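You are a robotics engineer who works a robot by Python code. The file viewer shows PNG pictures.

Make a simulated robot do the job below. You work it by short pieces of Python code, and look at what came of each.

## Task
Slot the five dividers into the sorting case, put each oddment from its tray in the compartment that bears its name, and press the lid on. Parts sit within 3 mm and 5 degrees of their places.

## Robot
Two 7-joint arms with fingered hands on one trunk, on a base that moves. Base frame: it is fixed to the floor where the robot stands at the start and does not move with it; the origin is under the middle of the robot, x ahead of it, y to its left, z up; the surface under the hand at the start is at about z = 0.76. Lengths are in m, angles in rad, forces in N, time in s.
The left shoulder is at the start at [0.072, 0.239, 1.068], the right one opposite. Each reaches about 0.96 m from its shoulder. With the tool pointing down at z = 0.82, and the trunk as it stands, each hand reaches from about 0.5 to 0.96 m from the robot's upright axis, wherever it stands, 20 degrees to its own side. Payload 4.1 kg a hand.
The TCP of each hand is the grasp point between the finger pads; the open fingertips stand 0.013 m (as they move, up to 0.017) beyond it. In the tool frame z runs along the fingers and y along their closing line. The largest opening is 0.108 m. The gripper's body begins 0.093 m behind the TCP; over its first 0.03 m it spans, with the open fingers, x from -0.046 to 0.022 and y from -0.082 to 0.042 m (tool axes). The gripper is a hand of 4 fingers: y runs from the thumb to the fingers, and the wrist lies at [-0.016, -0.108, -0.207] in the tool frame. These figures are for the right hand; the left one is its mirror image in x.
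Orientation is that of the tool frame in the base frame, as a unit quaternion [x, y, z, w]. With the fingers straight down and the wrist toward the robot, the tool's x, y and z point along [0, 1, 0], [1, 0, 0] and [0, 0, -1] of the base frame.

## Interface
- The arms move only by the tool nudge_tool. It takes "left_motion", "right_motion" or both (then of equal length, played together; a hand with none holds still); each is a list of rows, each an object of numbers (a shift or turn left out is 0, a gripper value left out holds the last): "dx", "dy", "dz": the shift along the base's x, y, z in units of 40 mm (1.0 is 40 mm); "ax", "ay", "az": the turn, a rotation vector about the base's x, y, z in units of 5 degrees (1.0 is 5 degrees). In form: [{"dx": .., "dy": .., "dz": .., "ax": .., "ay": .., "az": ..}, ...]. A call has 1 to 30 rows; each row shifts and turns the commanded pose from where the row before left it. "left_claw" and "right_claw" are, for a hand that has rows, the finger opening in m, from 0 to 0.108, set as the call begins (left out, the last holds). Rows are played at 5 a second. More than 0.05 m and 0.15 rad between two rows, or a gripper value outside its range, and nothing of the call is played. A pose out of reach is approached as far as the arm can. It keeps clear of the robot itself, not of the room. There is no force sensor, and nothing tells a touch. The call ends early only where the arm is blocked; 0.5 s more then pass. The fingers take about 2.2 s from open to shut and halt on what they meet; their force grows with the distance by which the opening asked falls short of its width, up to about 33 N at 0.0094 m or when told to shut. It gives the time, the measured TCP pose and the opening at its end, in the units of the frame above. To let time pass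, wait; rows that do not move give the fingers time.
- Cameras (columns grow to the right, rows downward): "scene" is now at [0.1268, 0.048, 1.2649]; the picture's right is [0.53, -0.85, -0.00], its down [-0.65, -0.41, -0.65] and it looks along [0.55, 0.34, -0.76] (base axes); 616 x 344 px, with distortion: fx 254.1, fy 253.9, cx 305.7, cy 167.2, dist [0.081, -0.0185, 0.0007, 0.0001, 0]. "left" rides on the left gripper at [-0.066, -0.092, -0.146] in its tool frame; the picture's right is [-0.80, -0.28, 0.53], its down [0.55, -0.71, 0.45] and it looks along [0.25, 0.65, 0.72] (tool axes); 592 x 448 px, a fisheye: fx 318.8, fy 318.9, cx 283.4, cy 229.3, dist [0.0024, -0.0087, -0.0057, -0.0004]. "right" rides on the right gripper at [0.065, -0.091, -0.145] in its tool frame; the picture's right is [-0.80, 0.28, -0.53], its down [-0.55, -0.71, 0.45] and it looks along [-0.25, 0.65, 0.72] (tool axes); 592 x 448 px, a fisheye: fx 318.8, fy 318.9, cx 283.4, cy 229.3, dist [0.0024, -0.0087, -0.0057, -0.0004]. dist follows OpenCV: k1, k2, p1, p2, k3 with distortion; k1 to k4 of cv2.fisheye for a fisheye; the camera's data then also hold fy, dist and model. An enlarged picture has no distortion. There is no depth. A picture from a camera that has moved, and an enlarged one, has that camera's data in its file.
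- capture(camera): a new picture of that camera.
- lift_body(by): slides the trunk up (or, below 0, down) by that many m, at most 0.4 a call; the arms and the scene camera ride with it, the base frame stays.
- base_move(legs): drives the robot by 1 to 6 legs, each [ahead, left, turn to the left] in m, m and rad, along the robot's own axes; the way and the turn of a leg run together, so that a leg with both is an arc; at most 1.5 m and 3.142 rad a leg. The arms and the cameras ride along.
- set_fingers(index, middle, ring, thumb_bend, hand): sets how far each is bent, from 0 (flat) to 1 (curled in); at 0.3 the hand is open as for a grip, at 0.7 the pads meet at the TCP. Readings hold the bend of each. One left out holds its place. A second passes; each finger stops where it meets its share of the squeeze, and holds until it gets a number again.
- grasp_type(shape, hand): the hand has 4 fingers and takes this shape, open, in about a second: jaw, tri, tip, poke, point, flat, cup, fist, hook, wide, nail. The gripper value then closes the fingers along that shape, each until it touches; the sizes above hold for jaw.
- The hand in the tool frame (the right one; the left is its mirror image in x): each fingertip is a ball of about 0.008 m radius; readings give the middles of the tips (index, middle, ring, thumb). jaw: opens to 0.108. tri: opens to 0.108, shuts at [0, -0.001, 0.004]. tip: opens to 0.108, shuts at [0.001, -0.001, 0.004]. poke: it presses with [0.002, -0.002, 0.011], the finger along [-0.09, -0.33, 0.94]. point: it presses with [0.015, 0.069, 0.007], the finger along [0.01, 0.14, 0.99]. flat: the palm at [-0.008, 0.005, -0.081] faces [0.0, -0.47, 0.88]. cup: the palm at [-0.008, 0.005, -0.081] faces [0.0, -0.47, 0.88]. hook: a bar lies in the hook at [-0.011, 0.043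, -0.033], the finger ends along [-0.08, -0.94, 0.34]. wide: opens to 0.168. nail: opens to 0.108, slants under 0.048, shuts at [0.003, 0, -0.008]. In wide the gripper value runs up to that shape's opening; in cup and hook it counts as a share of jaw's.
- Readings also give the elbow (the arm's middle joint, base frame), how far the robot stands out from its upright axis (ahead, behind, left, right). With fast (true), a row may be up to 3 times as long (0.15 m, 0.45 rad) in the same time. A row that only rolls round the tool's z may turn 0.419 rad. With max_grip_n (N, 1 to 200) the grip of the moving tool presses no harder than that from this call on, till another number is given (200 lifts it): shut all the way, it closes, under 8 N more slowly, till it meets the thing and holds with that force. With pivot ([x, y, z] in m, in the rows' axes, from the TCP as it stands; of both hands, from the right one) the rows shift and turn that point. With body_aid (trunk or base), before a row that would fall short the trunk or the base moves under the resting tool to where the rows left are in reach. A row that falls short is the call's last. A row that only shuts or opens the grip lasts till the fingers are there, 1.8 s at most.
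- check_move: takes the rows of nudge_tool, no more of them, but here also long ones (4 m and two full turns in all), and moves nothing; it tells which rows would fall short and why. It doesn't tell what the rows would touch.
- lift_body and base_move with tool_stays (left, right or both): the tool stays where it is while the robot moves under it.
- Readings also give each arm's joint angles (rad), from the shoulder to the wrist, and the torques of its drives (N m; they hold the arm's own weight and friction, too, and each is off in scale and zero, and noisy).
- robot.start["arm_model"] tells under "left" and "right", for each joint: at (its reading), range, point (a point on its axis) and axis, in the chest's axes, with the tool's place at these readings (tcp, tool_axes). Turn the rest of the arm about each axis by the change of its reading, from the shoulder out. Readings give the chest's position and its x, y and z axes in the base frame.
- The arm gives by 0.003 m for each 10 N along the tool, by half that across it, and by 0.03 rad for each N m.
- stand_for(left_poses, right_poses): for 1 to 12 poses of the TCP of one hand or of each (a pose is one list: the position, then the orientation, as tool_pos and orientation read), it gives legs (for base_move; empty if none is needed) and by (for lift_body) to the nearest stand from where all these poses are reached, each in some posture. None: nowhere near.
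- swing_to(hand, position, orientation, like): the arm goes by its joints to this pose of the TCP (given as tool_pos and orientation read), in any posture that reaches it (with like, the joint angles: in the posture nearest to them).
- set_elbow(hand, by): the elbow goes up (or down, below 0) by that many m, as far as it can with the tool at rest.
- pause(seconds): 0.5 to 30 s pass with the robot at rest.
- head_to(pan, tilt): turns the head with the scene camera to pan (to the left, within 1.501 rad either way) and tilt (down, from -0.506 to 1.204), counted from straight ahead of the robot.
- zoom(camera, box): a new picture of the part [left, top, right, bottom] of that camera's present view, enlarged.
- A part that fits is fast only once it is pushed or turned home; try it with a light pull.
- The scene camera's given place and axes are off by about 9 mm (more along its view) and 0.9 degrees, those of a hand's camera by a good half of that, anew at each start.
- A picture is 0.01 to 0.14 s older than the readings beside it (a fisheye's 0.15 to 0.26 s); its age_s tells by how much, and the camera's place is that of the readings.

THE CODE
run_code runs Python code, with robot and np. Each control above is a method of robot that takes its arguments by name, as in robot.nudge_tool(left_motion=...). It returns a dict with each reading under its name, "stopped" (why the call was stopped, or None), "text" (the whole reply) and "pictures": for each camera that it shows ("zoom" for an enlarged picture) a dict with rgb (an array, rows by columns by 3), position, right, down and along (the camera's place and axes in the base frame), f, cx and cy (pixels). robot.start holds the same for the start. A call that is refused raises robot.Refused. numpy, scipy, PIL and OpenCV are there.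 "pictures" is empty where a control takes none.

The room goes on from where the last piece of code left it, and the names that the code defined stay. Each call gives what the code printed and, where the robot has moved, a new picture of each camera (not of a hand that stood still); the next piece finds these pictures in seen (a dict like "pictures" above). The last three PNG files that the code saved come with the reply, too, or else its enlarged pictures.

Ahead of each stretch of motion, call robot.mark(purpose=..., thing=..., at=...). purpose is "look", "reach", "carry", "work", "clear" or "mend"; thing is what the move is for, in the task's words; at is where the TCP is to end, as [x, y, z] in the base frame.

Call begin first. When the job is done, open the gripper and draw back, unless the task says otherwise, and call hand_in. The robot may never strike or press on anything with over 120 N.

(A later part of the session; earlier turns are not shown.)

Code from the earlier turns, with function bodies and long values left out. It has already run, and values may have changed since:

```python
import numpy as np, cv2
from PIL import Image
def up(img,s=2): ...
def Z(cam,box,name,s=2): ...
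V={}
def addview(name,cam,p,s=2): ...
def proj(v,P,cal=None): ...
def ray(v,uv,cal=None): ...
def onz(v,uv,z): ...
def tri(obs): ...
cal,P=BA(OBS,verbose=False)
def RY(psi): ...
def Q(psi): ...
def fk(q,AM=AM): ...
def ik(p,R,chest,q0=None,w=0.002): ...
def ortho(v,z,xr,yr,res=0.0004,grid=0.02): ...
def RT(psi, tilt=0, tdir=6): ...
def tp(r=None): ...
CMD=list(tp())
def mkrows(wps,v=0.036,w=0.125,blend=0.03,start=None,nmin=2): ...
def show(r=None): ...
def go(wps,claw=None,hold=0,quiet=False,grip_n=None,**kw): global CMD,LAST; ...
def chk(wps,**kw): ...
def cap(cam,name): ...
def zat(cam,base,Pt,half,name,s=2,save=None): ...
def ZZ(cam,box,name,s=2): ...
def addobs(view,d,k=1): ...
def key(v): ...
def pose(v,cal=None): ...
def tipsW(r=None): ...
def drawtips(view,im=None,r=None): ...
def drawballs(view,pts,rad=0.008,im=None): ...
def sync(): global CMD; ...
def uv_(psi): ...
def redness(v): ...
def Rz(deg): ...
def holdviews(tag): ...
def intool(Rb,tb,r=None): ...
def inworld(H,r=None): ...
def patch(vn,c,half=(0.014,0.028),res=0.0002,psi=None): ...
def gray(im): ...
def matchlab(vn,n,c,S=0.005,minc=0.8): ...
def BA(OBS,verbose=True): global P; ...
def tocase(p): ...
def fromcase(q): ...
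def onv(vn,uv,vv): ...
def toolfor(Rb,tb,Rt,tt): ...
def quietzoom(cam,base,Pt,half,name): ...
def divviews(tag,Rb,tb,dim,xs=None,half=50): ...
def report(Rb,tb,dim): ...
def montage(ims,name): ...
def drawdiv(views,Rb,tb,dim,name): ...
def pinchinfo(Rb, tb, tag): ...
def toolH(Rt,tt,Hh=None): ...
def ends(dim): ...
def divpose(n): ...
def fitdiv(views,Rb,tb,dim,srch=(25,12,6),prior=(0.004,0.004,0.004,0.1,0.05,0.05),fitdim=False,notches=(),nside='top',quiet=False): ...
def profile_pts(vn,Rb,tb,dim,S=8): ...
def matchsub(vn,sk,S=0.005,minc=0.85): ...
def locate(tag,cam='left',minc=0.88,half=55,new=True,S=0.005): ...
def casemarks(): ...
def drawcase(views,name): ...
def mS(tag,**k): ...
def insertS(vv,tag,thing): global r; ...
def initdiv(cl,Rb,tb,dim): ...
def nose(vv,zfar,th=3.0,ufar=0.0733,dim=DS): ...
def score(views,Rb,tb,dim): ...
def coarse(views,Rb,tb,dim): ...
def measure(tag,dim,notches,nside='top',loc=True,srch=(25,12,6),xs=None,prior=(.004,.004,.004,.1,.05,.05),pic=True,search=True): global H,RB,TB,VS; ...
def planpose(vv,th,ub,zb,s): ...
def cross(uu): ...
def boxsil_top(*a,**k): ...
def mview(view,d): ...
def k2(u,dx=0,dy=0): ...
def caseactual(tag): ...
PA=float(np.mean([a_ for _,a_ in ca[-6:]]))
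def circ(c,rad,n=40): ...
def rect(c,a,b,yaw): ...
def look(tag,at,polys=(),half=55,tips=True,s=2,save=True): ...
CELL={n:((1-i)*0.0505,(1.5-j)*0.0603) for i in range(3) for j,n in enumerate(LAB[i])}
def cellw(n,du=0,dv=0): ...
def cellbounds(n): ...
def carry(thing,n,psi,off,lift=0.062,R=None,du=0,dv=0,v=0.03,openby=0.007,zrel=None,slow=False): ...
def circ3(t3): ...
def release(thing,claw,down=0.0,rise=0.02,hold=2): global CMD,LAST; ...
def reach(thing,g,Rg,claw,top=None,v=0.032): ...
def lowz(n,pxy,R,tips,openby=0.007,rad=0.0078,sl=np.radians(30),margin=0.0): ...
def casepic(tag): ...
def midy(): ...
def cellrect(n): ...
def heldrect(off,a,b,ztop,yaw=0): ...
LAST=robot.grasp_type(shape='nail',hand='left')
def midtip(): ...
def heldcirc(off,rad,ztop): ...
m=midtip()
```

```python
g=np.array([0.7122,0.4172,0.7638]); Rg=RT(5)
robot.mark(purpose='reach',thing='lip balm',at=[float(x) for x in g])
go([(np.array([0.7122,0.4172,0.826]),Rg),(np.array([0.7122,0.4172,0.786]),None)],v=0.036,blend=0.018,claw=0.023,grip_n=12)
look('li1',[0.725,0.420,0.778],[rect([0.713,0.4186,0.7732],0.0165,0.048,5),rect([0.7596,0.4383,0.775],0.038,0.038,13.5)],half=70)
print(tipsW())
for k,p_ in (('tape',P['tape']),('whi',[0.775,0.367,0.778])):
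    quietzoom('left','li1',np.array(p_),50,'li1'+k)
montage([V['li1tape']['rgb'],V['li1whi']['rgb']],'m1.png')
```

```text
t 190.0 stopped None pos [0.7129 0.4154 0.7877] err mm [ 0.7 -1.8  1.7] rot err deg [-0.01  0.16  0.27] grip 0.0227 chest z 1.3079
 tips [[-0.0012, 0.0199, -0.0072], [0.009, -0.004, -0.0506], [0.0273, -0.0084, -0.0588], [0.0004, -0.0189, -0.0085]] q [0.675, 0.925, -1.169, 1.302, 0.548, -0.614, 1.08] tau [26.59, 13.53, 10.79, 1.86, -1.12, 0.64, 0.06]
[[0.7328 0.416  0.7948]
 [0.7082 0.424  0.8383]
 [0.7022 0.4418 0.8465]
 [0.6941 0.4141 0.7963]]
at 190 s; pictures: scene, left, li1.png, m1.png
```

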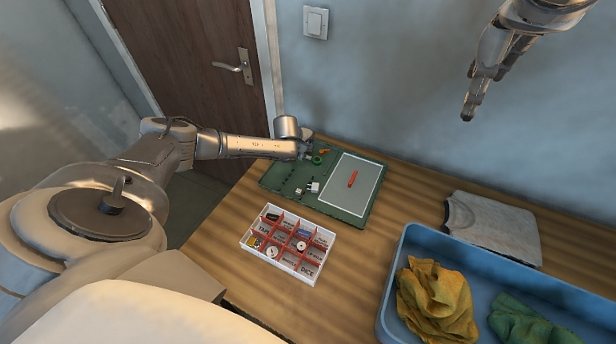

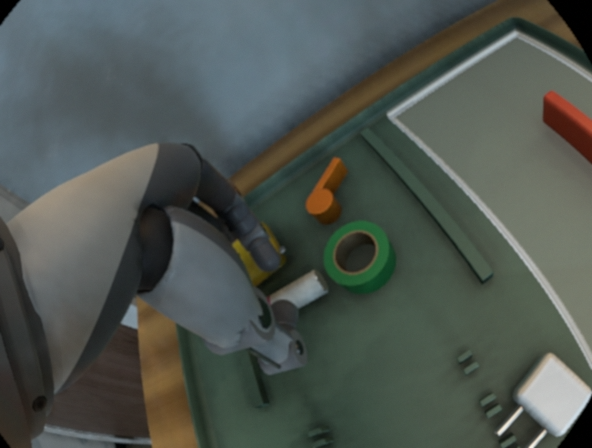

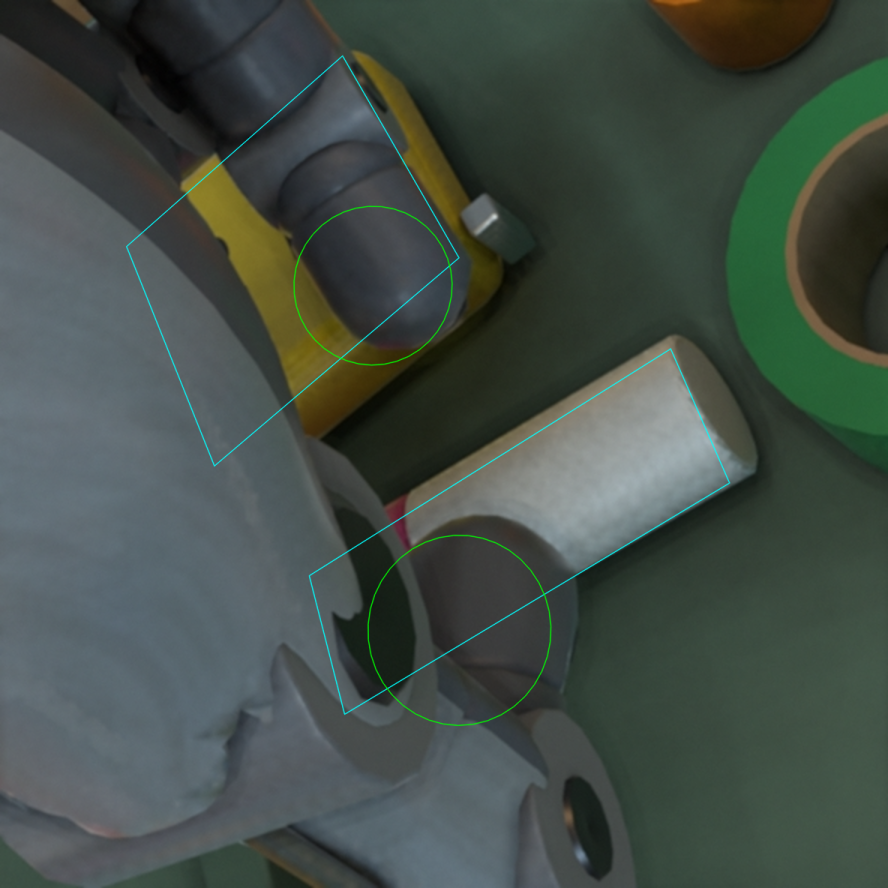

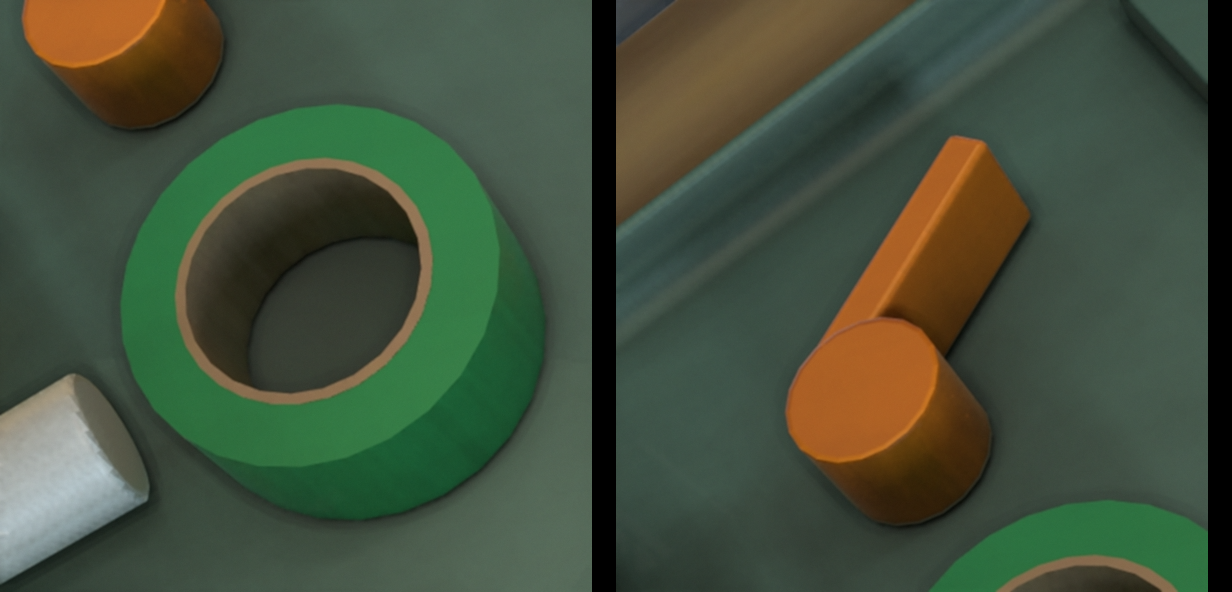

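```python
go([(np.array([0.7110,0.4176,0.778]),None),(np.array([0.7110,0.4176,0.7628]),None)],v=0.008,blend=0.003)
look('li2',[0.720,0.420,0.775],[rect([0.713,0.4186,0.7732],0.0165,0.048,5),rect([0.7596,0.4383,0.775],0.038,0.038,13.5)],half=70)
print(tipsW())
```

```text
t 191.3 stopped None pos [0.7118 0.416  0.7699] err mm [ 0.8 -1.6  7.1] rot err deg [ 0.04 -0.81  0.35] grip 0.0239 chest z 1.307
 tips [[-0.0018, 0.0172, -0.0071], [0.009, -0.004, -0.0506], [0.0273, -0.0084, -0.0588], [0.0001, -0.0204, -0.0103]] q [0.653, 0.885, -1.159, 1.237, 0.508, -0.571, 1.082] tau [17.62, 11.66, 5.83, -0.22, -0.16, -0.7, 0.01]
[[0.729  0.4158 0.7772]
 [0.7063 0.4246 0.8204]
 [0.7001 0.4424 0.8286]
 [0.6913 0.4142 0.7799]]
at 191 s; pictures: scene, left, li2.png
```

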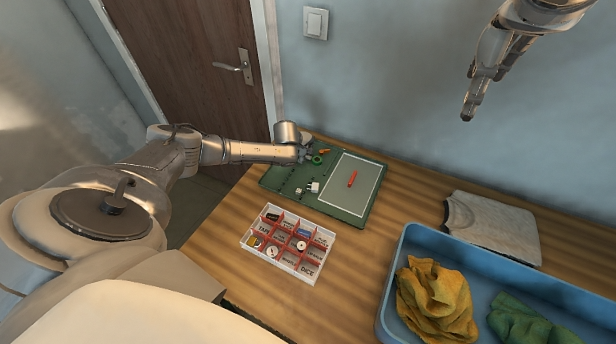

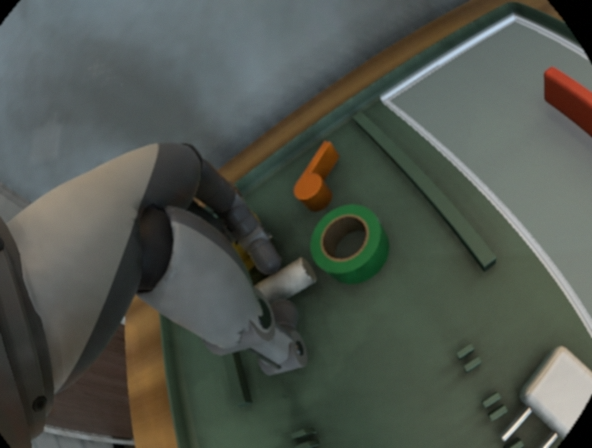

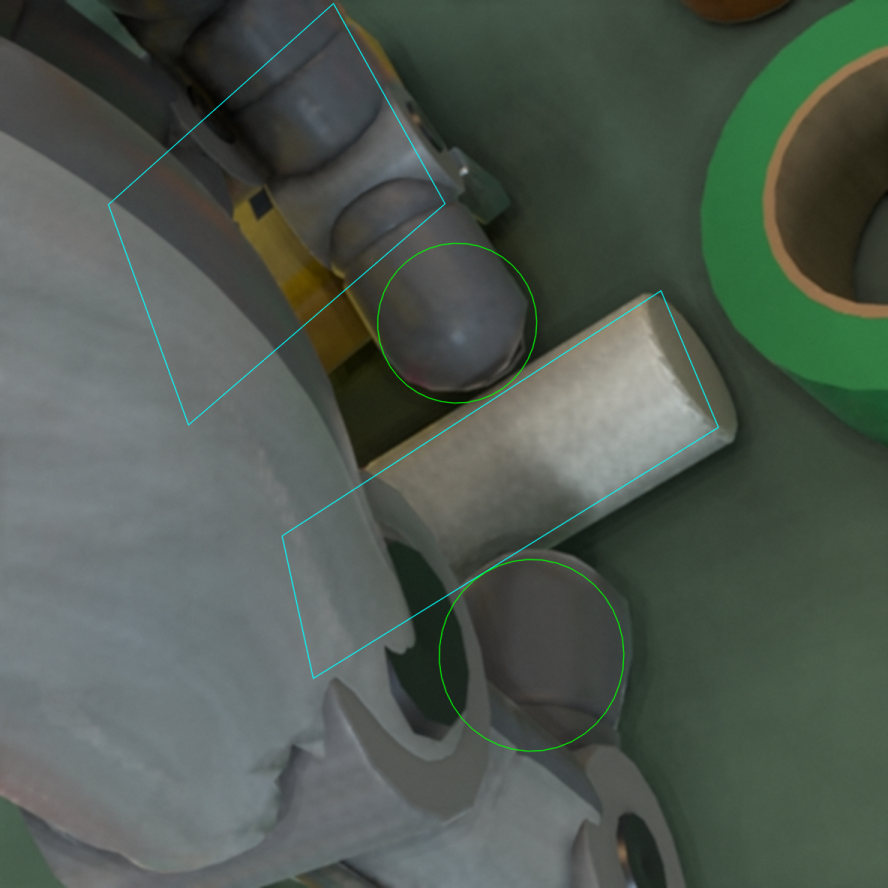

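```python
robot.mark(purpose='mend',thing='lip balm',at=[0.7005,0.4168,0.7630])
go([(np.array([0.7105,0.4176,0.7700]),None),(np.array([0.7005,0.4168,0.7690]),None),(np.array([0.7005,0.4168,0.7632]),None)],v=0.005,blend=0.002)
look('li3',[0.712,0.420,0.775],[rect([0.713,0.4186,0.7732],0.0165,0.048,5),rect([0.7596,0.4383,0.775],0.038,0.038,13.5)],half=70)
print(tipsW())
```

```text
t 193.0 stopped None pos [0.7017 0.416  0.7662] err mm [ 1.2 -0.8  3. ] rot err deg [0.08 0.08 0.35] grip 0.0243 chest z 1.3085
 tips [[-0.0014, 0.0185, -0.0084], [0.009, -0.004, -0.0506], [0.0273, -0.0084, -0.0588], [0.0001, -0.0204, -0.0103]] q [0.63, 0.897, -1.148, 1.272, 0.492, -0.588, 1.094] tau [24.65, 13.01, 9.41, 2.18, -1.11, 0.52, 0.13]
[[0.7203 0.4163 0.7746]
 [0.697  0.4245 0.8168]
 [0.6909 0.4423 0.8251]
 [0.6814 0.4142 0.7765]]
at 193 s; pictures: scene, left, li3.png
```

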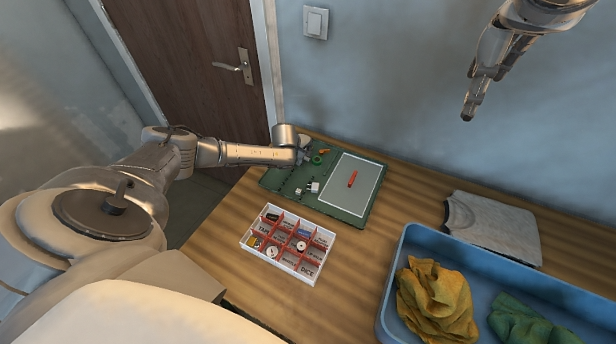

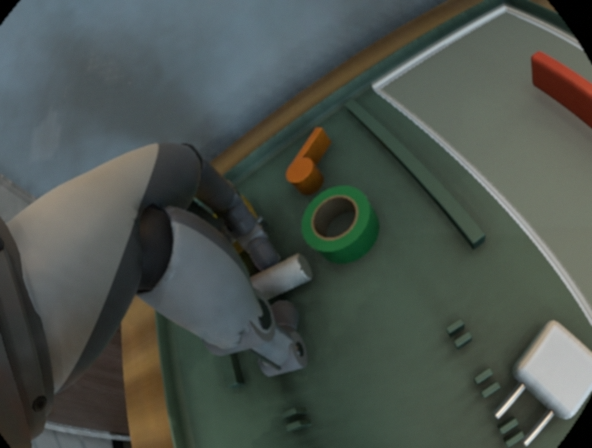

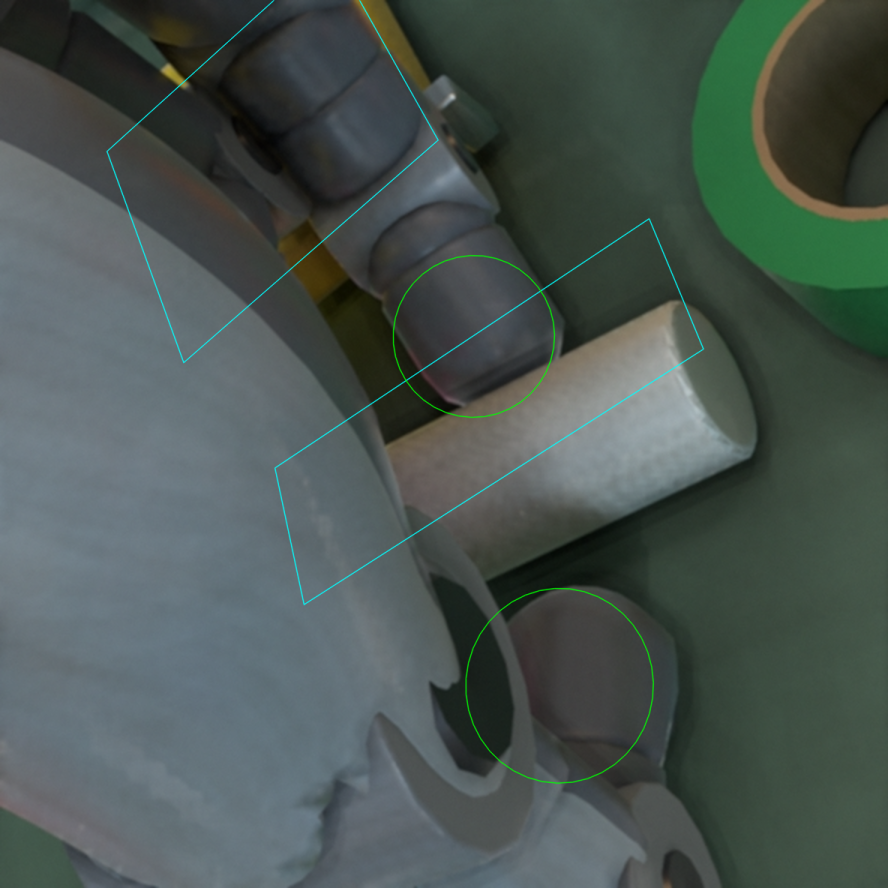

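```python
robot.mark(purpose='reach',thing='lip balm',at=[0.6995,0.4168,0.7620])
go([(CMD[0]+[-0.001,0,-0.0014],None)],nmin=1,claw=0.0,hold=4,grip_n=5)
print(tipsW())
if 0.010<LAST['left_grip_width']<0.019:
    robot.mark(purpose='carry',thing='lip balm',at=[float(x) for x in cellw('lip')+[0,0,0.0]])
    go([(CMD[0]+[0,0,0.024],None)],v=0.008)
m=midtip()
look('li4',tp()[0]+[0,0,.005],[heldrect((m[0]+0.003,m[1]),0.048,0.0165,-0.008)],half=65)
```

```text
t 194.5 stopped None pos [0.7004 0.4147 0.7649] err mm [ 0.9 -2.1  3.1] rot err deg [0.08 0.08 0.35] grip 0.0124 chest z 1.3085
 tips [[-0.0018, 0.014, -0.0085], [0.0077, -0.0029, -0.057], [0.0274, -0.0068, -0.0649], [-0.0012, -0.0145, -0.0096]] q [0.627, 0.897, -1.147, 1.276, 0.489, -0.586, 1.096] tau [23.38, 13.72, 8.1, 1.96, -0.84, 0.19, -0.05]
[[0.7145 0.4142 0.7734]
 [0.6969 0.422  0.8219]
 [0.6912 0.4413 0.8298]
 [0.6861 0.4121 0.7745]]
t 196.9 stopped None pos [0.7006 0.4152 0.7893] err mm [ 1.1 -1.6  3.5] rot err deg [0.08 0.08 0.35] grip 0.0121 chest z 1.3086
 tips [[-0.0018, 0.014, -0.0085], [0.0091, -0.0024, -0.0608], [0.0276, -0.0055, -0.069], [-0.0012, -0.0145, -0.0096]] q [0.651, 0.948, -1.164, 1.351, 0.511, -0.625, 1.117] tau [26.64, 14.57, 10.36, 2.07, -1.22, 0.6, 0.08]
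at 197 s; pictures: scene, left, li4.png
```

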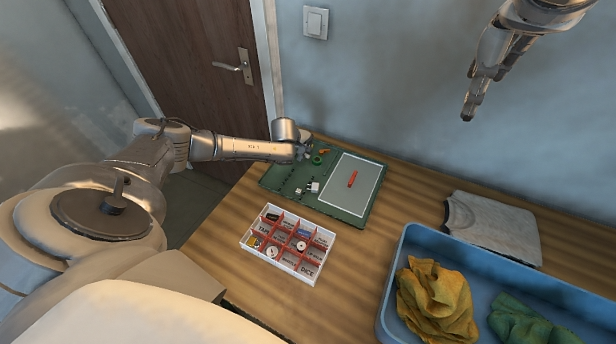

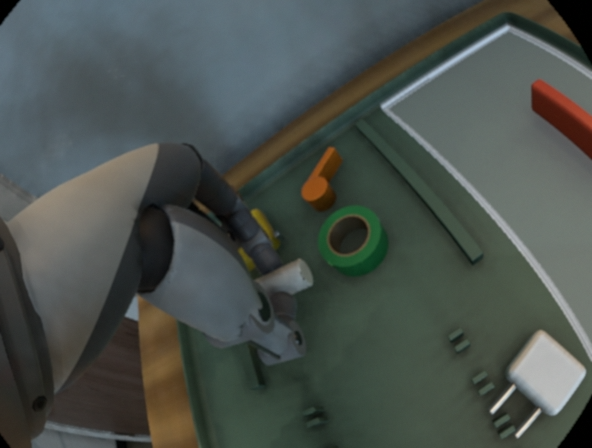

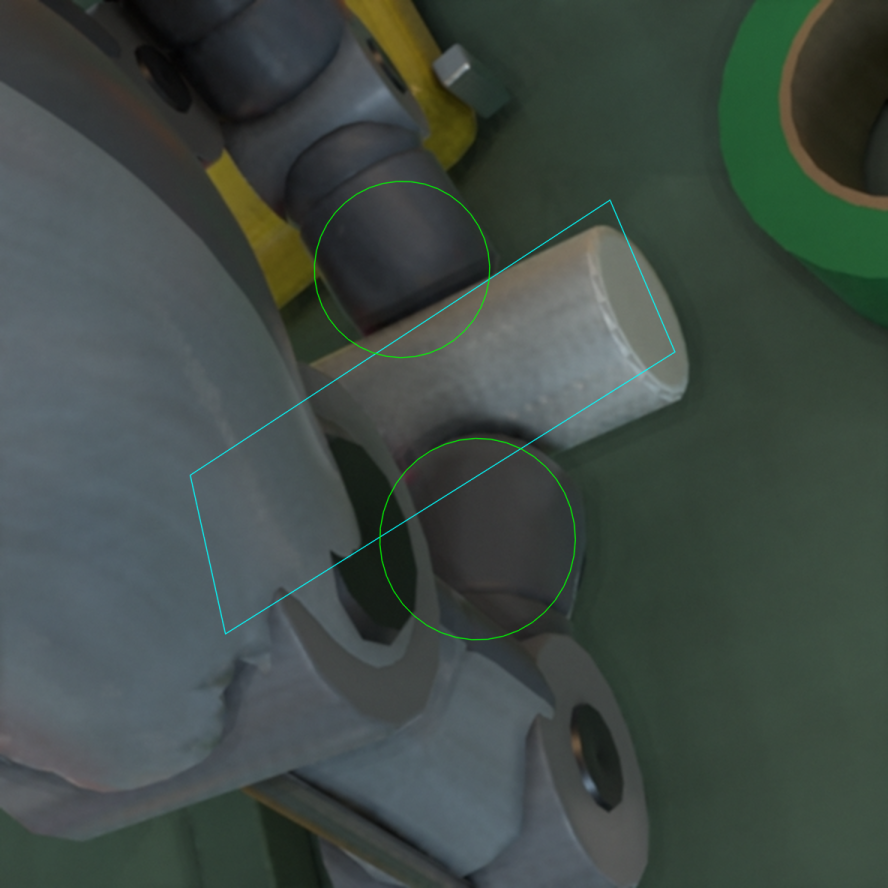

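```python
def ontool(v,uv,zt):
    p,R=tp(); t,dd=ray(v,uv); t2=R.T@(t-p); d2=R.T@dd
    return t2+d2*(zt-t2[2])/d2[2]
f=4/3
print('end',ontool('li4z',(641*f,312*f),-0.0082))
for uv in [(600,226),(312,366),(682,398),(560,450)]: print(uv,ontool('li4z',np.array(uv)*f,-0.0082))
pts=[onz('pa1lip',k2(np.array(uv)),0.7732) for uv in [(455,163),(513,290),(78,368),(133,472)]]
print(np.round(pts,4), np.linalg.norm((pts[0]+pts[1]-pts[2]-pts[3])/2))
print(CELL['lip'],cellbounds('lip'))
```

```text
end [-0.0212 -0.0036 -0.0082]
(600, 226) [-0.0208  0.0061 -0.0082]
(312, 366) [ 0.01    0.0106 -0.0082]
(682, 398) [-0.0216 -0.0127 -0.0082]
(560, 450) [-0.0101 -0.0108 -0.0082]
[[0.7256 0.3959 0.7732]
 [0.7032 0.394  0.7732]
 [0.7216 0.4451 0.7732]
 [0.7012 0.4398 0.7732]] 0.04758176696608767
(0.0, -0.09045) ((-0.0238, -0.0022), (0.0238, -0.0022), (-0.12, 0.0), (-0.0612, -0.0022))
at 197 s; pictures: none, as the robot has not moved
```

```python
r=carry('lip balm','lip',PA+8.5,(0.0023,-0.0001),lift=0.042,zrel=0.7985,du=0.0,dv=0.0005,v=0.03)
look('li5',cellw('lip'),[cellrect('lip'),heldrect((0.0023,0),0.0476,0.0165,-0.0082,8.5)],half=70)
print('end',tp()[0]+tp()[1]@np.array([-0.0212,-0.0036,-0.0082]))
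```

```text
to [0.3905 0.1768 0.7985] 18 every row is in reach
t 201.0 stopped None pos [0.3906 0.1739 0.802 ] err mm [ 0.1 -2.9  3.5] rot err deg [-0.16 -0.02  0.32] grip 0.0122 chest z 1.3069
 tips [[-0.0032, 0.0144, -0.0081], [0.0091, -0.0024, -0.0608], [0.0276, -0.0055, -0.069], [-0.0012, -0.0145, -0.0096]] q [0.227, 0.763, -1.311, 2.21, -0.253, -1.571, 1.682] tau [10.59, 6.78, 5.84, 7.85, -1.69, 0.22, -0.03]
end [0.3923 0.1525 0.8103]
at 201 s; pictures: scene, left, li5.png
```

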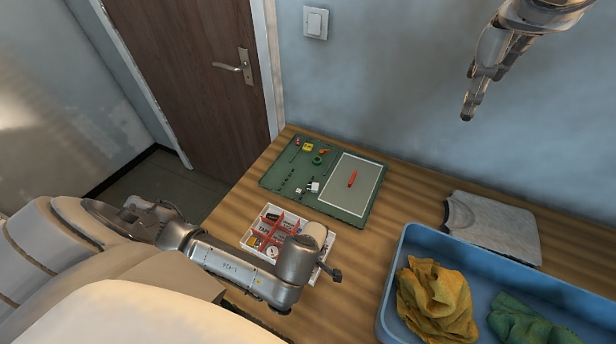

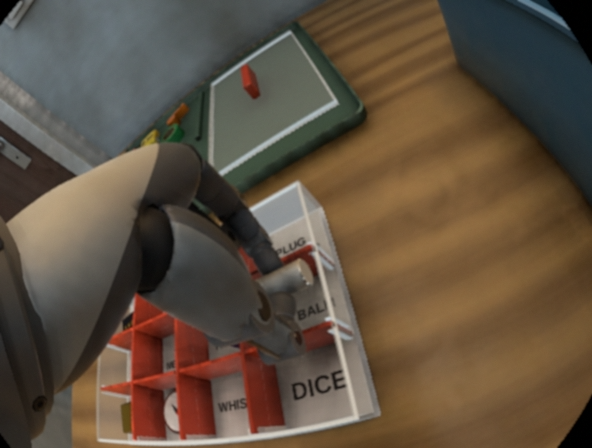

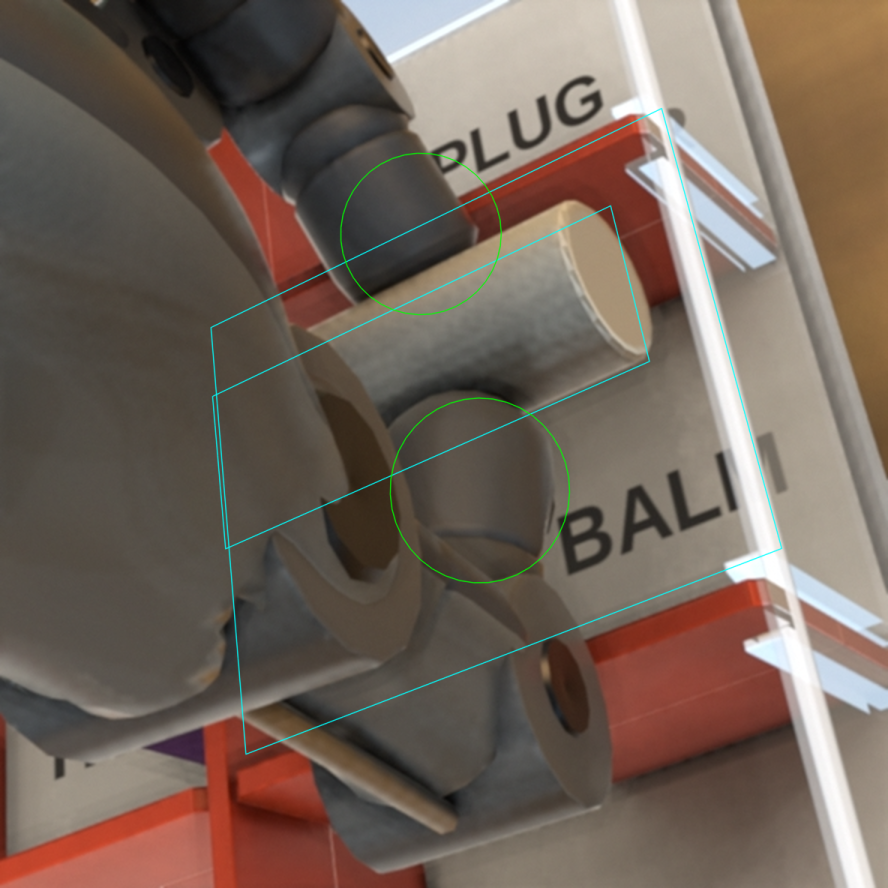

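```python
go([(CMD[0]+[-0.0003,0.0022,-0.0038],None)],nmin=1)
release('lip balm',0.024,down=0.0,rise=0.02)
look('li6',cellw('lip')-np.array([0,0,.02]),half=70,tips=False)
show()
```

```text
t 202.5 stopped None pos [0.3903 0.1769 0.7978] err mm [ 0.1 -2.1  3.1] rot err deg [-0.23 -0.11  0.32] grip 0.0124 chest z 1.3069
 tips [[-0.0032, 0.0144, -0.0081], [0.0091, -0.0024, -0.0608], [0.0276, -0.0055, -0.069], [-0.0012, -0.0145, -0.0096]] q [0.222, 0.77, -1.309, 2.201, -0.257, -1.553, 1.686] tau [11.36, 7.16, 5.78, 6.98, -1.81, -0.05, -0.04]
released, opening 0.0245
t 204.8 stopped None pos [0.3912 0.1793 0.8168] err mm [1.  0.3 2.1] rot err deg [-0.23 -0.11  0.32] grip 0.0245 chest z 1.3073
 tips [[-0.0016, 0.0202, -0.0073], [0.0088, -0.0042, -0.0524], [0.0269, -0.0075, -0.0609], [0.0003, -0.0198, -0.0095]] q [0.237, 0.782, -1.307, 2.255, -0.236, -1.599, 1.677] tau [11.91, 6.4, 5.57, 6.67, -1.72, -0.03, 0.03]
at 205 s; pictures: scene, left, li6.png
```

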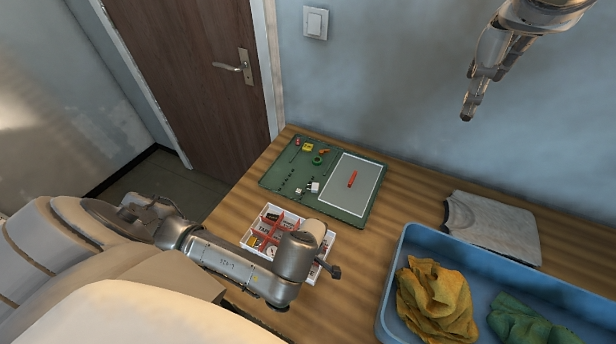

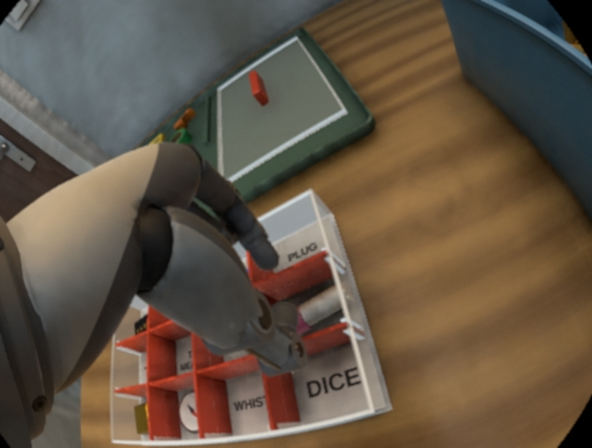

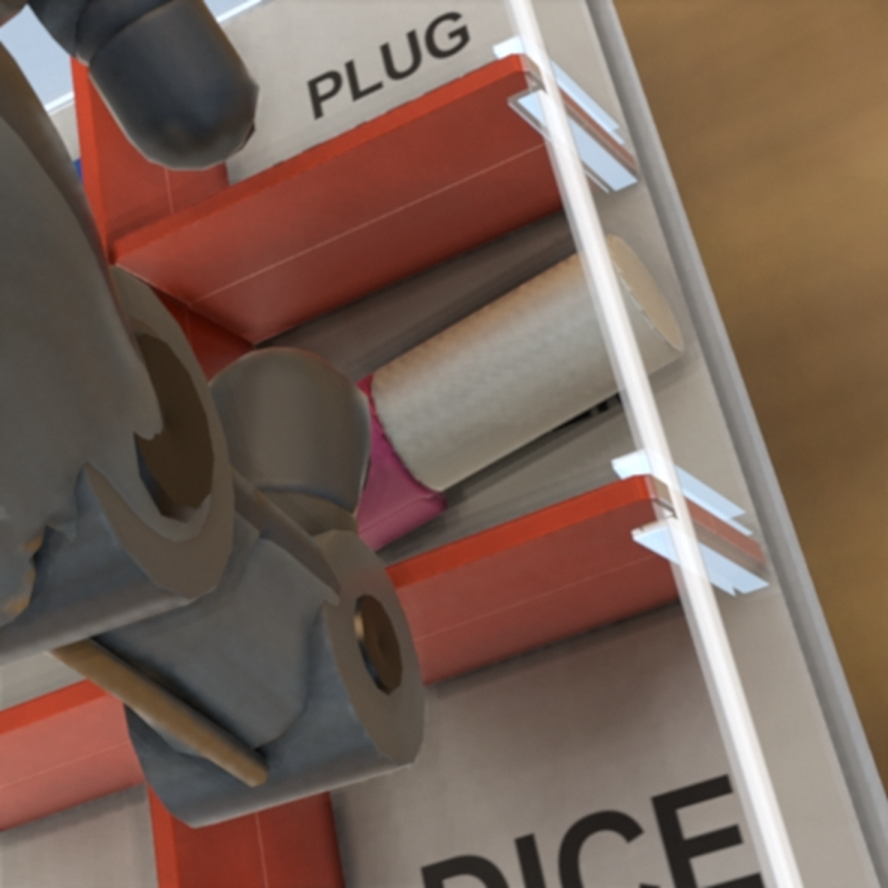

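```python
def show2(vn,polys,name):
    im=up(V[vn]['rgb']).copy()
    for pl in polys: cv2.polylines(im,[np.round(proj(vn,pl)*16).astype(np.int32)],False,(0,255,255),1,cv2.LINE_AA,4)
    Image.fromarray(im).save(name)
show2('pa1tm',[rect([0.7596,0.4383,0.775],0.038,0.038,13.5)],'a.png')
show2('pa1mem',[rect([0.7689,0.4937,0.774],0.035,0.016,31)],'b.png')
```

```text
at 205 s; pictures: a.png, b.png
```

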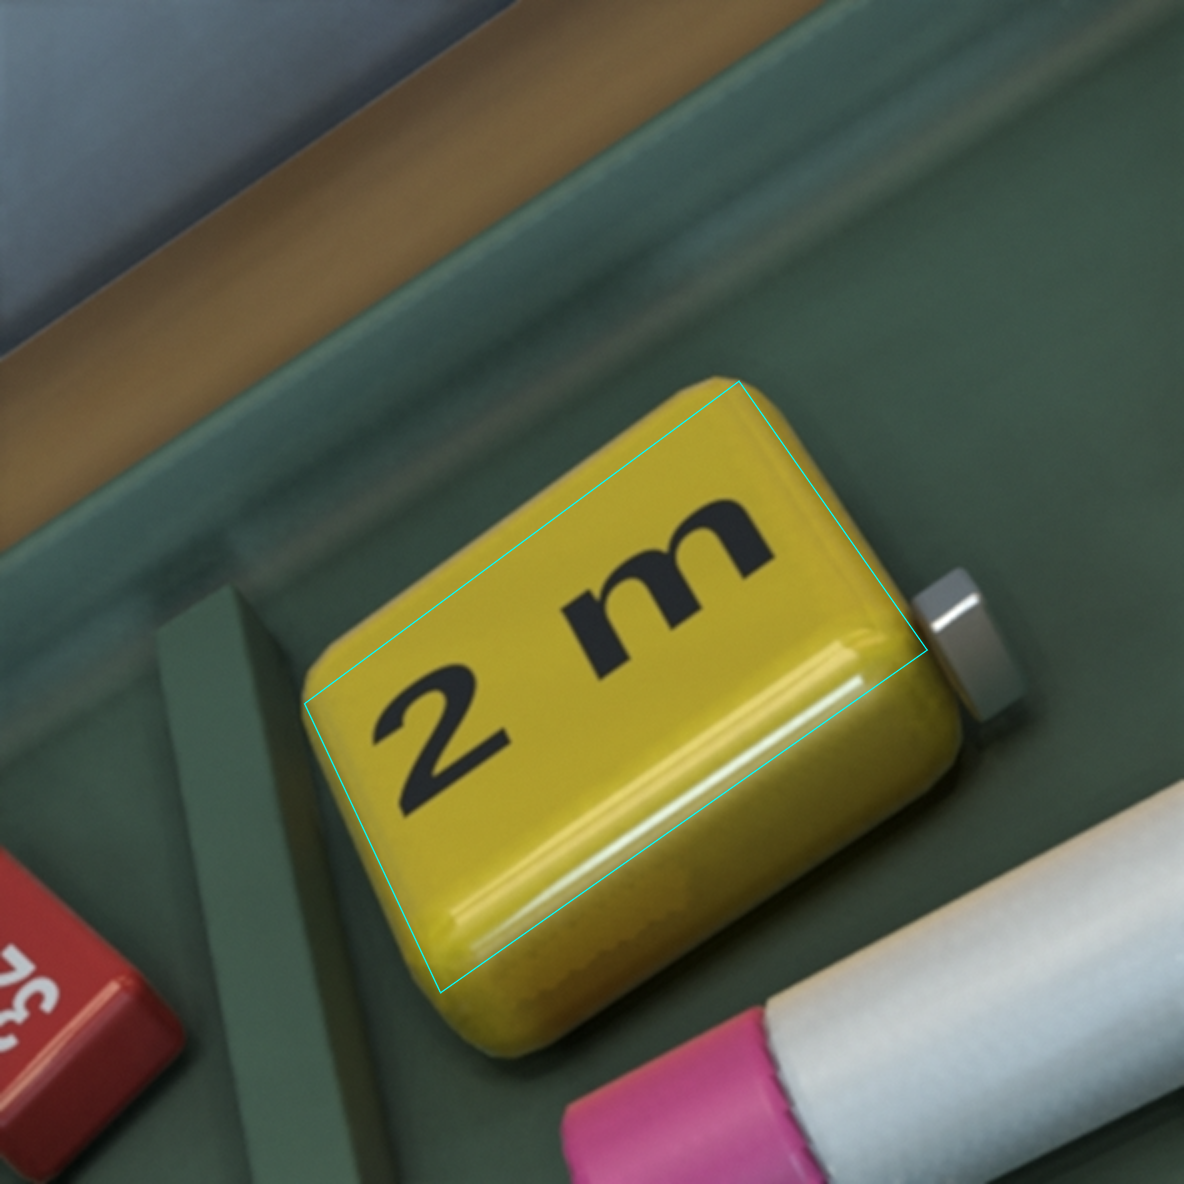

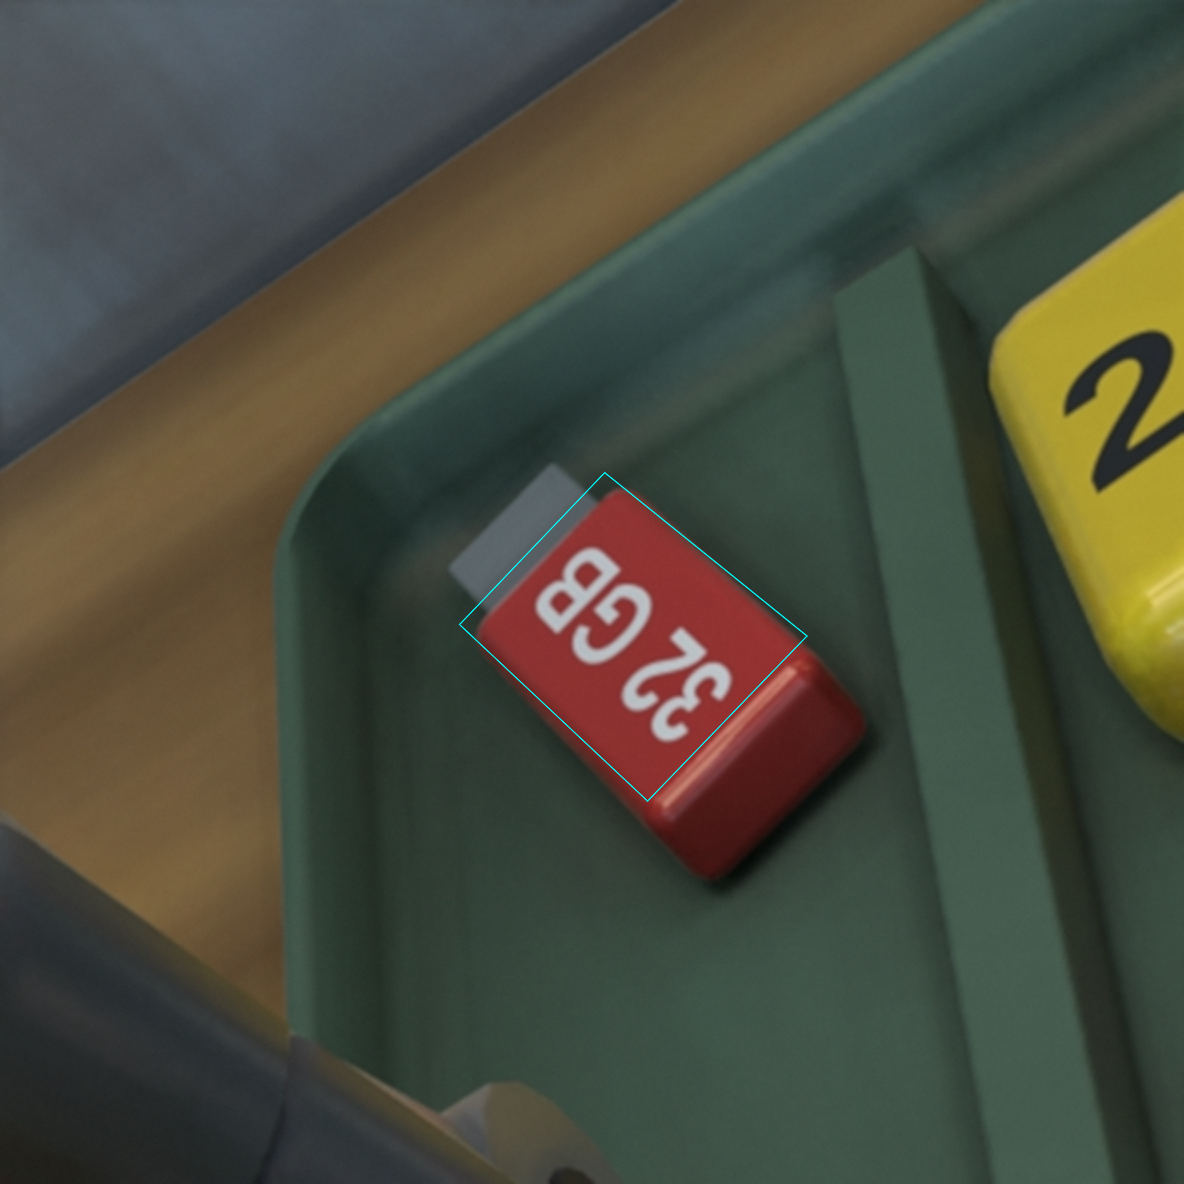

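```python
def pp(v,uvs,z): return np.array([onz(v,uv,z) for uv in uvs]).round(4)[:,:2].tolist()
for z in (0.777,0.780):
    print('far rim top',z,pp('pa1tm',[(0,555),(400,290),(830,0)],z),pp('pa1mem',[(400,400),(985,0)],z))
    print('left rim outer',z,pp('pa1mem',[(275,580),(290,1030)],z))
print('far junction',pp('pa1tm',[(0,775),(400,510),(1184,25)],0.765))
print('left junction',pp('pa1mem',[(400,700),(410,1050)],0.765))
for z in (0.771,0.773):
    print('bar left',z,pp('pa1mem',[(835,295),(995,1184)],z),'right',pp('pa1mem',[(913,247),(1112,1184)],z))
print('bar foot',pp('pa1mem',[(980,335),(1170,1100)],0.765))
print('mem bottom near corners',pp('pa1mem',[(712,884),(868,728)],0.7655))
for z in (0.772,0.773,0.774): print('mem top',z,pp('pa1mem',[(648,818),(810,650),(625,482),(472,635)],z))
print('plug tip',pp('pa1mem',[(449,568),(552,463)],0.771))
print('tm near bottom',pp('pa1tm',[(520,1056),(950,770)],0.767))
print(pose(V['pa1mem'])[1])
```

```text
far rim top 0.777 [[0.8099, 0.4877], [0.8132, 0.449], [0.8171, 0.4114]] [[0.8067, 0.5144], [0.813, 0.4584]]
left rim outer 0.777 [[0.793, 0.5264], [0.7413, 0.521]]
far rim top 0.78 [[0.8047, 0.4855], [0.8079, 0.4476], [0.8117, 0.4108]] [[0.8015, 0.5117], [0.8078, 0.4568]]
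left rim outer 0.78 [[0.7882, 0.5235], [0.7374, 0.5181]]
far junction [[0.8006, 0.4963], [0.8054, 0.4566], [0.8097, 0.3895]]
left junction [[0.7881, 0.5231], [0.748, 0.52]]
bar left 0.771 [[0.7981, 0.4764], [0.7043, 0.467]] right [[0.7985, 0.4693], [0.7003, 0.459]]
bar left 0.773 [[0.7949, 0.4751], [0.7023, 0.4659]] right [[0.7953, 0.4681], [0.6984, 0.4579]]
bar foot [[0.7932, 0.4673], [0.7108, 0.4575]]
mem bottom near corners [[0.7489, 0.492], [0.7567, 0.4783]]
mem top 0.772 [[0.7506, 0.4929], [0.7591, 0.4789], [0.7886, 0.4954], [0.7807, 0.5099]]
mem top 0.773 [[0.7493, 0.4922], [0.7577, 0.4782], [0.787, 0.4946], [0.7792, 0.5091]]
mem top 0.774 [[0.748, 0.4915], [0.7564, 0.4776], [0.7855, 0.4939], [0.7777, 0.5082]]
plug tip [[0.7918, 0.5135], [0.7974, 0.5034]]
tm near bottom [[0.7366, 0.4506], [0.7435, 0.4175]]
[0.551  0.3801 0.9254]
at 205 s; pictures: none, as the robot has not moved
```

```python
CMD[0]=CMD[0]+np.array([0.0005,0,0.0015])
u13,v13=uv_(13.5)
tm=np.array([0.7602,0.4383,0.0])
g=tm-0.002*u13+0.0005*v13+np.array([-0.0006,0.0016,0.0]); Rg=RT(13.5)
wp=[(np.r_[g[:2],0.826],Rg),(np.r_[g[:2],0.783],None)]
chk(wp,v=0.036,blend=0.018)
robot.mark(purpose='reach',thing='tape measure',at=[0.747,0.4355,0.765])
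go(wp,v=0.036,blend=0.018,claw=0.047,grip_n=12)
look('tm1',[0.765,0.438,0.778],[rect([0.7602,0.4383,0.775],0.038,0.038,13.5)],half=75)
print(tipsW())
```

```text
16 every row is in reach
left fingertips at the last pose, as now bent (base frame): [[0.777, 0.441, 0.792], [0.752, 0.446, 0.836], [0.744, 0.463, 0.845], [0.738, 0.433, 0.793]]
t 209.2 stopped None pos [0.7579 0.4383 0.7822] err mm [ 0.4 -1.6 -0.8] rot err deg [0.   0.   0.22] grip 0.0471 chest z 1.3099
 tips [[0.0005, 0.0313, -0.0063], [0.0087, -0.0038, -0.0513], [0.0272, -0.0083, -0.0596], [0.0019, -0.0318, -0.009]] q [0.747, 0.803, -1.154, 1.045, 0.611, -0.618, 1.07] tau [29.07, 14.4, 9.54, 2.51, -1.34, 0.57, 0.07]
[[0.7882 0.4462 0.7885]
 [0.7521 0.4459 0.8335]
 [0.7434 0.4628 0.8418]
 [0.7266 0.4326 0.7912]]
at 209 s; pictures: scene, left, tm1.png
```

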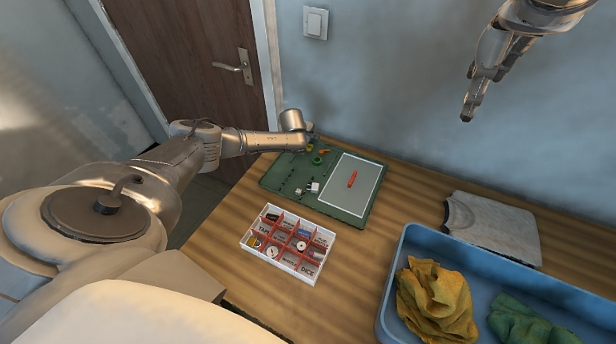

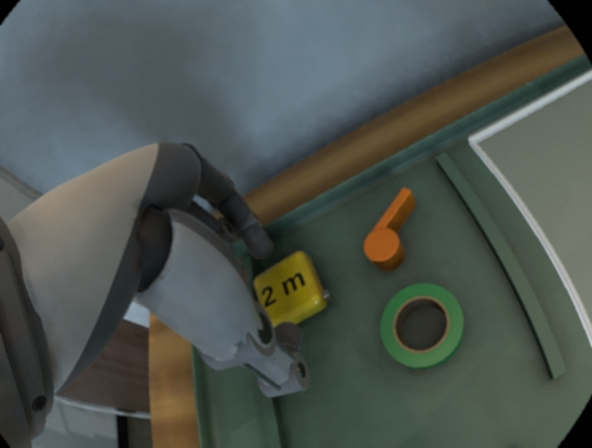

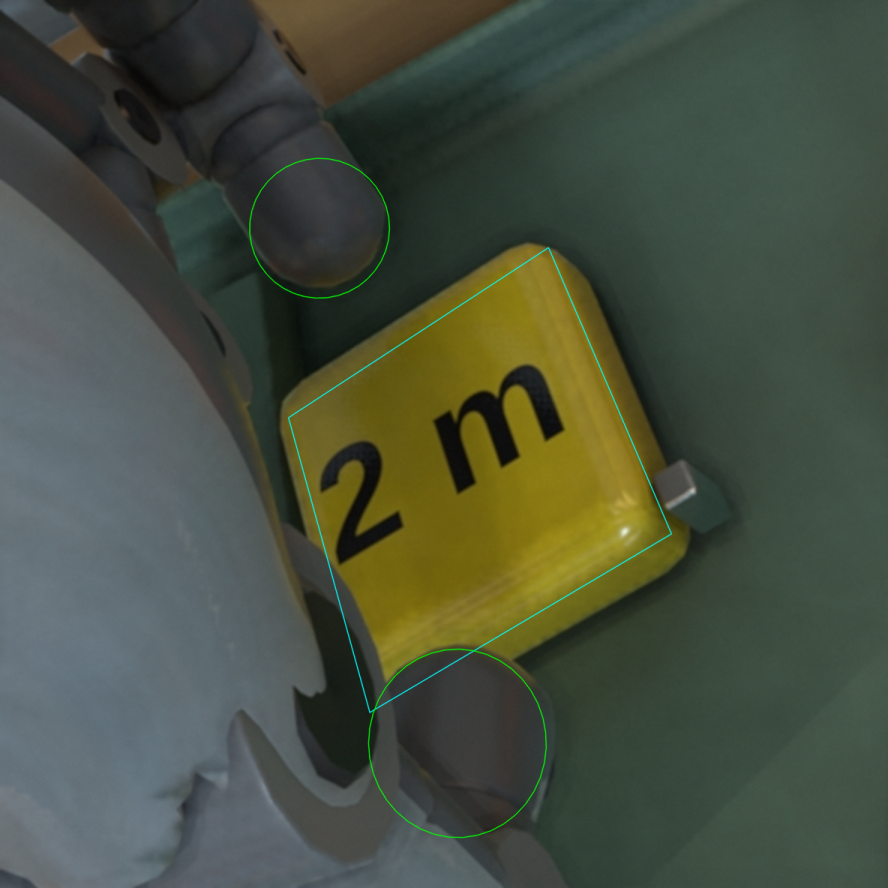

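```python
p0=CMD[0].copy(); p0[2]=0.7725
p1=p0-0.0125*u13; p1[2]=0.7712
p2=p1-0.001*u13; p2[2]=0.7648
go([(p0,None),(p1,None),(p2,None)],v=0.006,blend=0.002)
look('tm2',[0.755,0.437,0.776],[rect([0.7602,0.4383,0.775],0.038,0.038,13.5)],half=75)
print(tipsW())
```

```text
t 210.9 stopped None pos [0.7449 0.4346 0.7649] err mm [ 0.5 -2.2  0.1] rot err deg [0.   0.   0.22] grip 0.0472 chest z 1.3099
 tips [[0.0005, 0.0313, -0.0063], [0.0087, -0.0038, -0.0513], [0.0272, -0.0083, -0.0596], [0.0019, -0.0318, -0.009]] q [0.707, 0.794, -1.136, 1.058, 0.552, -0.611, 1.105] tau [29.11, 13.6, 9.23, 1.62, -1.23, 0.79, 0.05]
[[0.7752 0.4425 0.7712]
 [0.7391 0.4422 0.8162]
 [0.7304 0.4591 0.8245]
 [0.7136 0.4289 0.7739]]
at 211 s; pictures: scene, left, tm2.png
```

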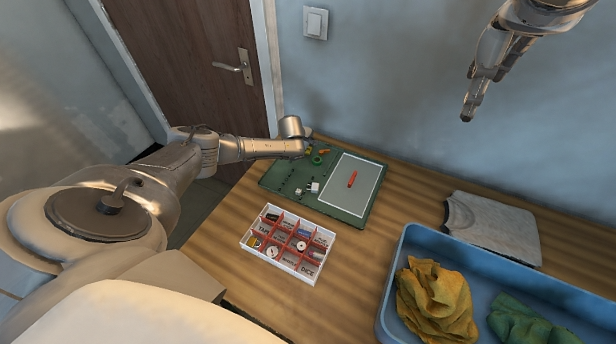

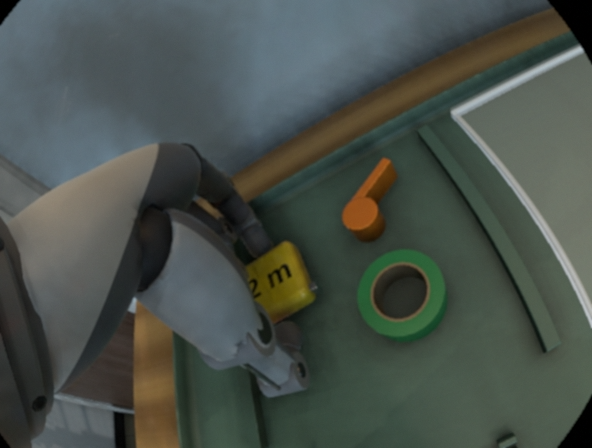

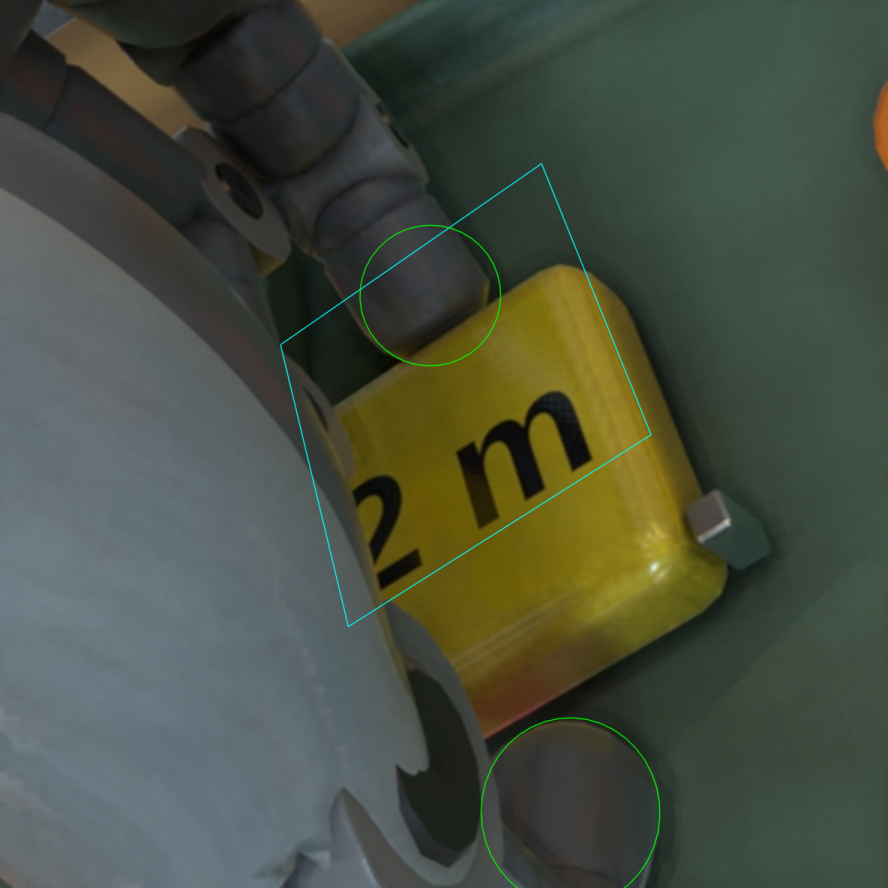

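```python
go([(CMD[0]+[0.001,0.0003,-0.0015],None)],nmin=1,claw=0.0,hold=5,grip_n=6)
print(tipsW())
if 0.030<LAST['left_grip_width']<0.041:
    robot.mark(purpose='carry',thing='tape measure',at=[float(x) for x in cellw('tm')+[0,0,0.0]])
    go([(CMD[0]+[0,0,0.024],None)],v=0.008)
m=midtip()
look('tm3',tp()[0]+[0,0,.005],[heldrect((m[0],m[1]),0.038,0.038,-0.010)],half=65)
for k,p_ in (('tape',P['tape']),('whi',[0.775,0.367,0.778])):
    quietzoom('left','tm3',np.array(p_),55,'tm3'+k)
```

```text
t 212.6 stopped None pos [0.7454 0.4351 0.7644] err mm [-0.  -2.   1.1] rot err deg [ 0.09 -0.07  0.22] grip 0.0358 chest z 1.3099
 tips [[-0.0012, 0.0253, -0.0082], [0.0088, -0.0028, -0.0587], [0.0276, -0.0076, -0.0681], [0.0005, -0.0267, -0.0086]] q [0.707, 0.792, -1.138, 1.052, 0.553, -0.607, 1.103] tau [29.04, 13.79, 8.93, 1.31, -1.18, 0.76, -0.02]
[[0.7703 0.4399 0.7726]
 [0.7405 0.4429 0.8231]
 [0.7314 0.46   0.8325]
 [0.7193 0.4292 0.773 ]]
t 214.1 stopped None pos [0.7459 0.4345 0.79  ] err mm [ 0.5 -2.6  2.7] rot err deg [0.16 0.02 0.22] grip 0.0356 chest z 1.3099
 tips [[-0.0015, 0.0253, -0.007], [0.0094, -0.0015, -0.0626], [0.0268, -0.0042, -0.071], [0.0005, -0.0267, -0.0086]] q [0.712, 0.84, -1.122, 1.14, 0.564, -0.661, 1.107] tau [30.07, 14.07, 10.15, 2.66, -1.19, 0.57, 0.07]
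at 214 s; pictures: scene, left, tm3.png
```

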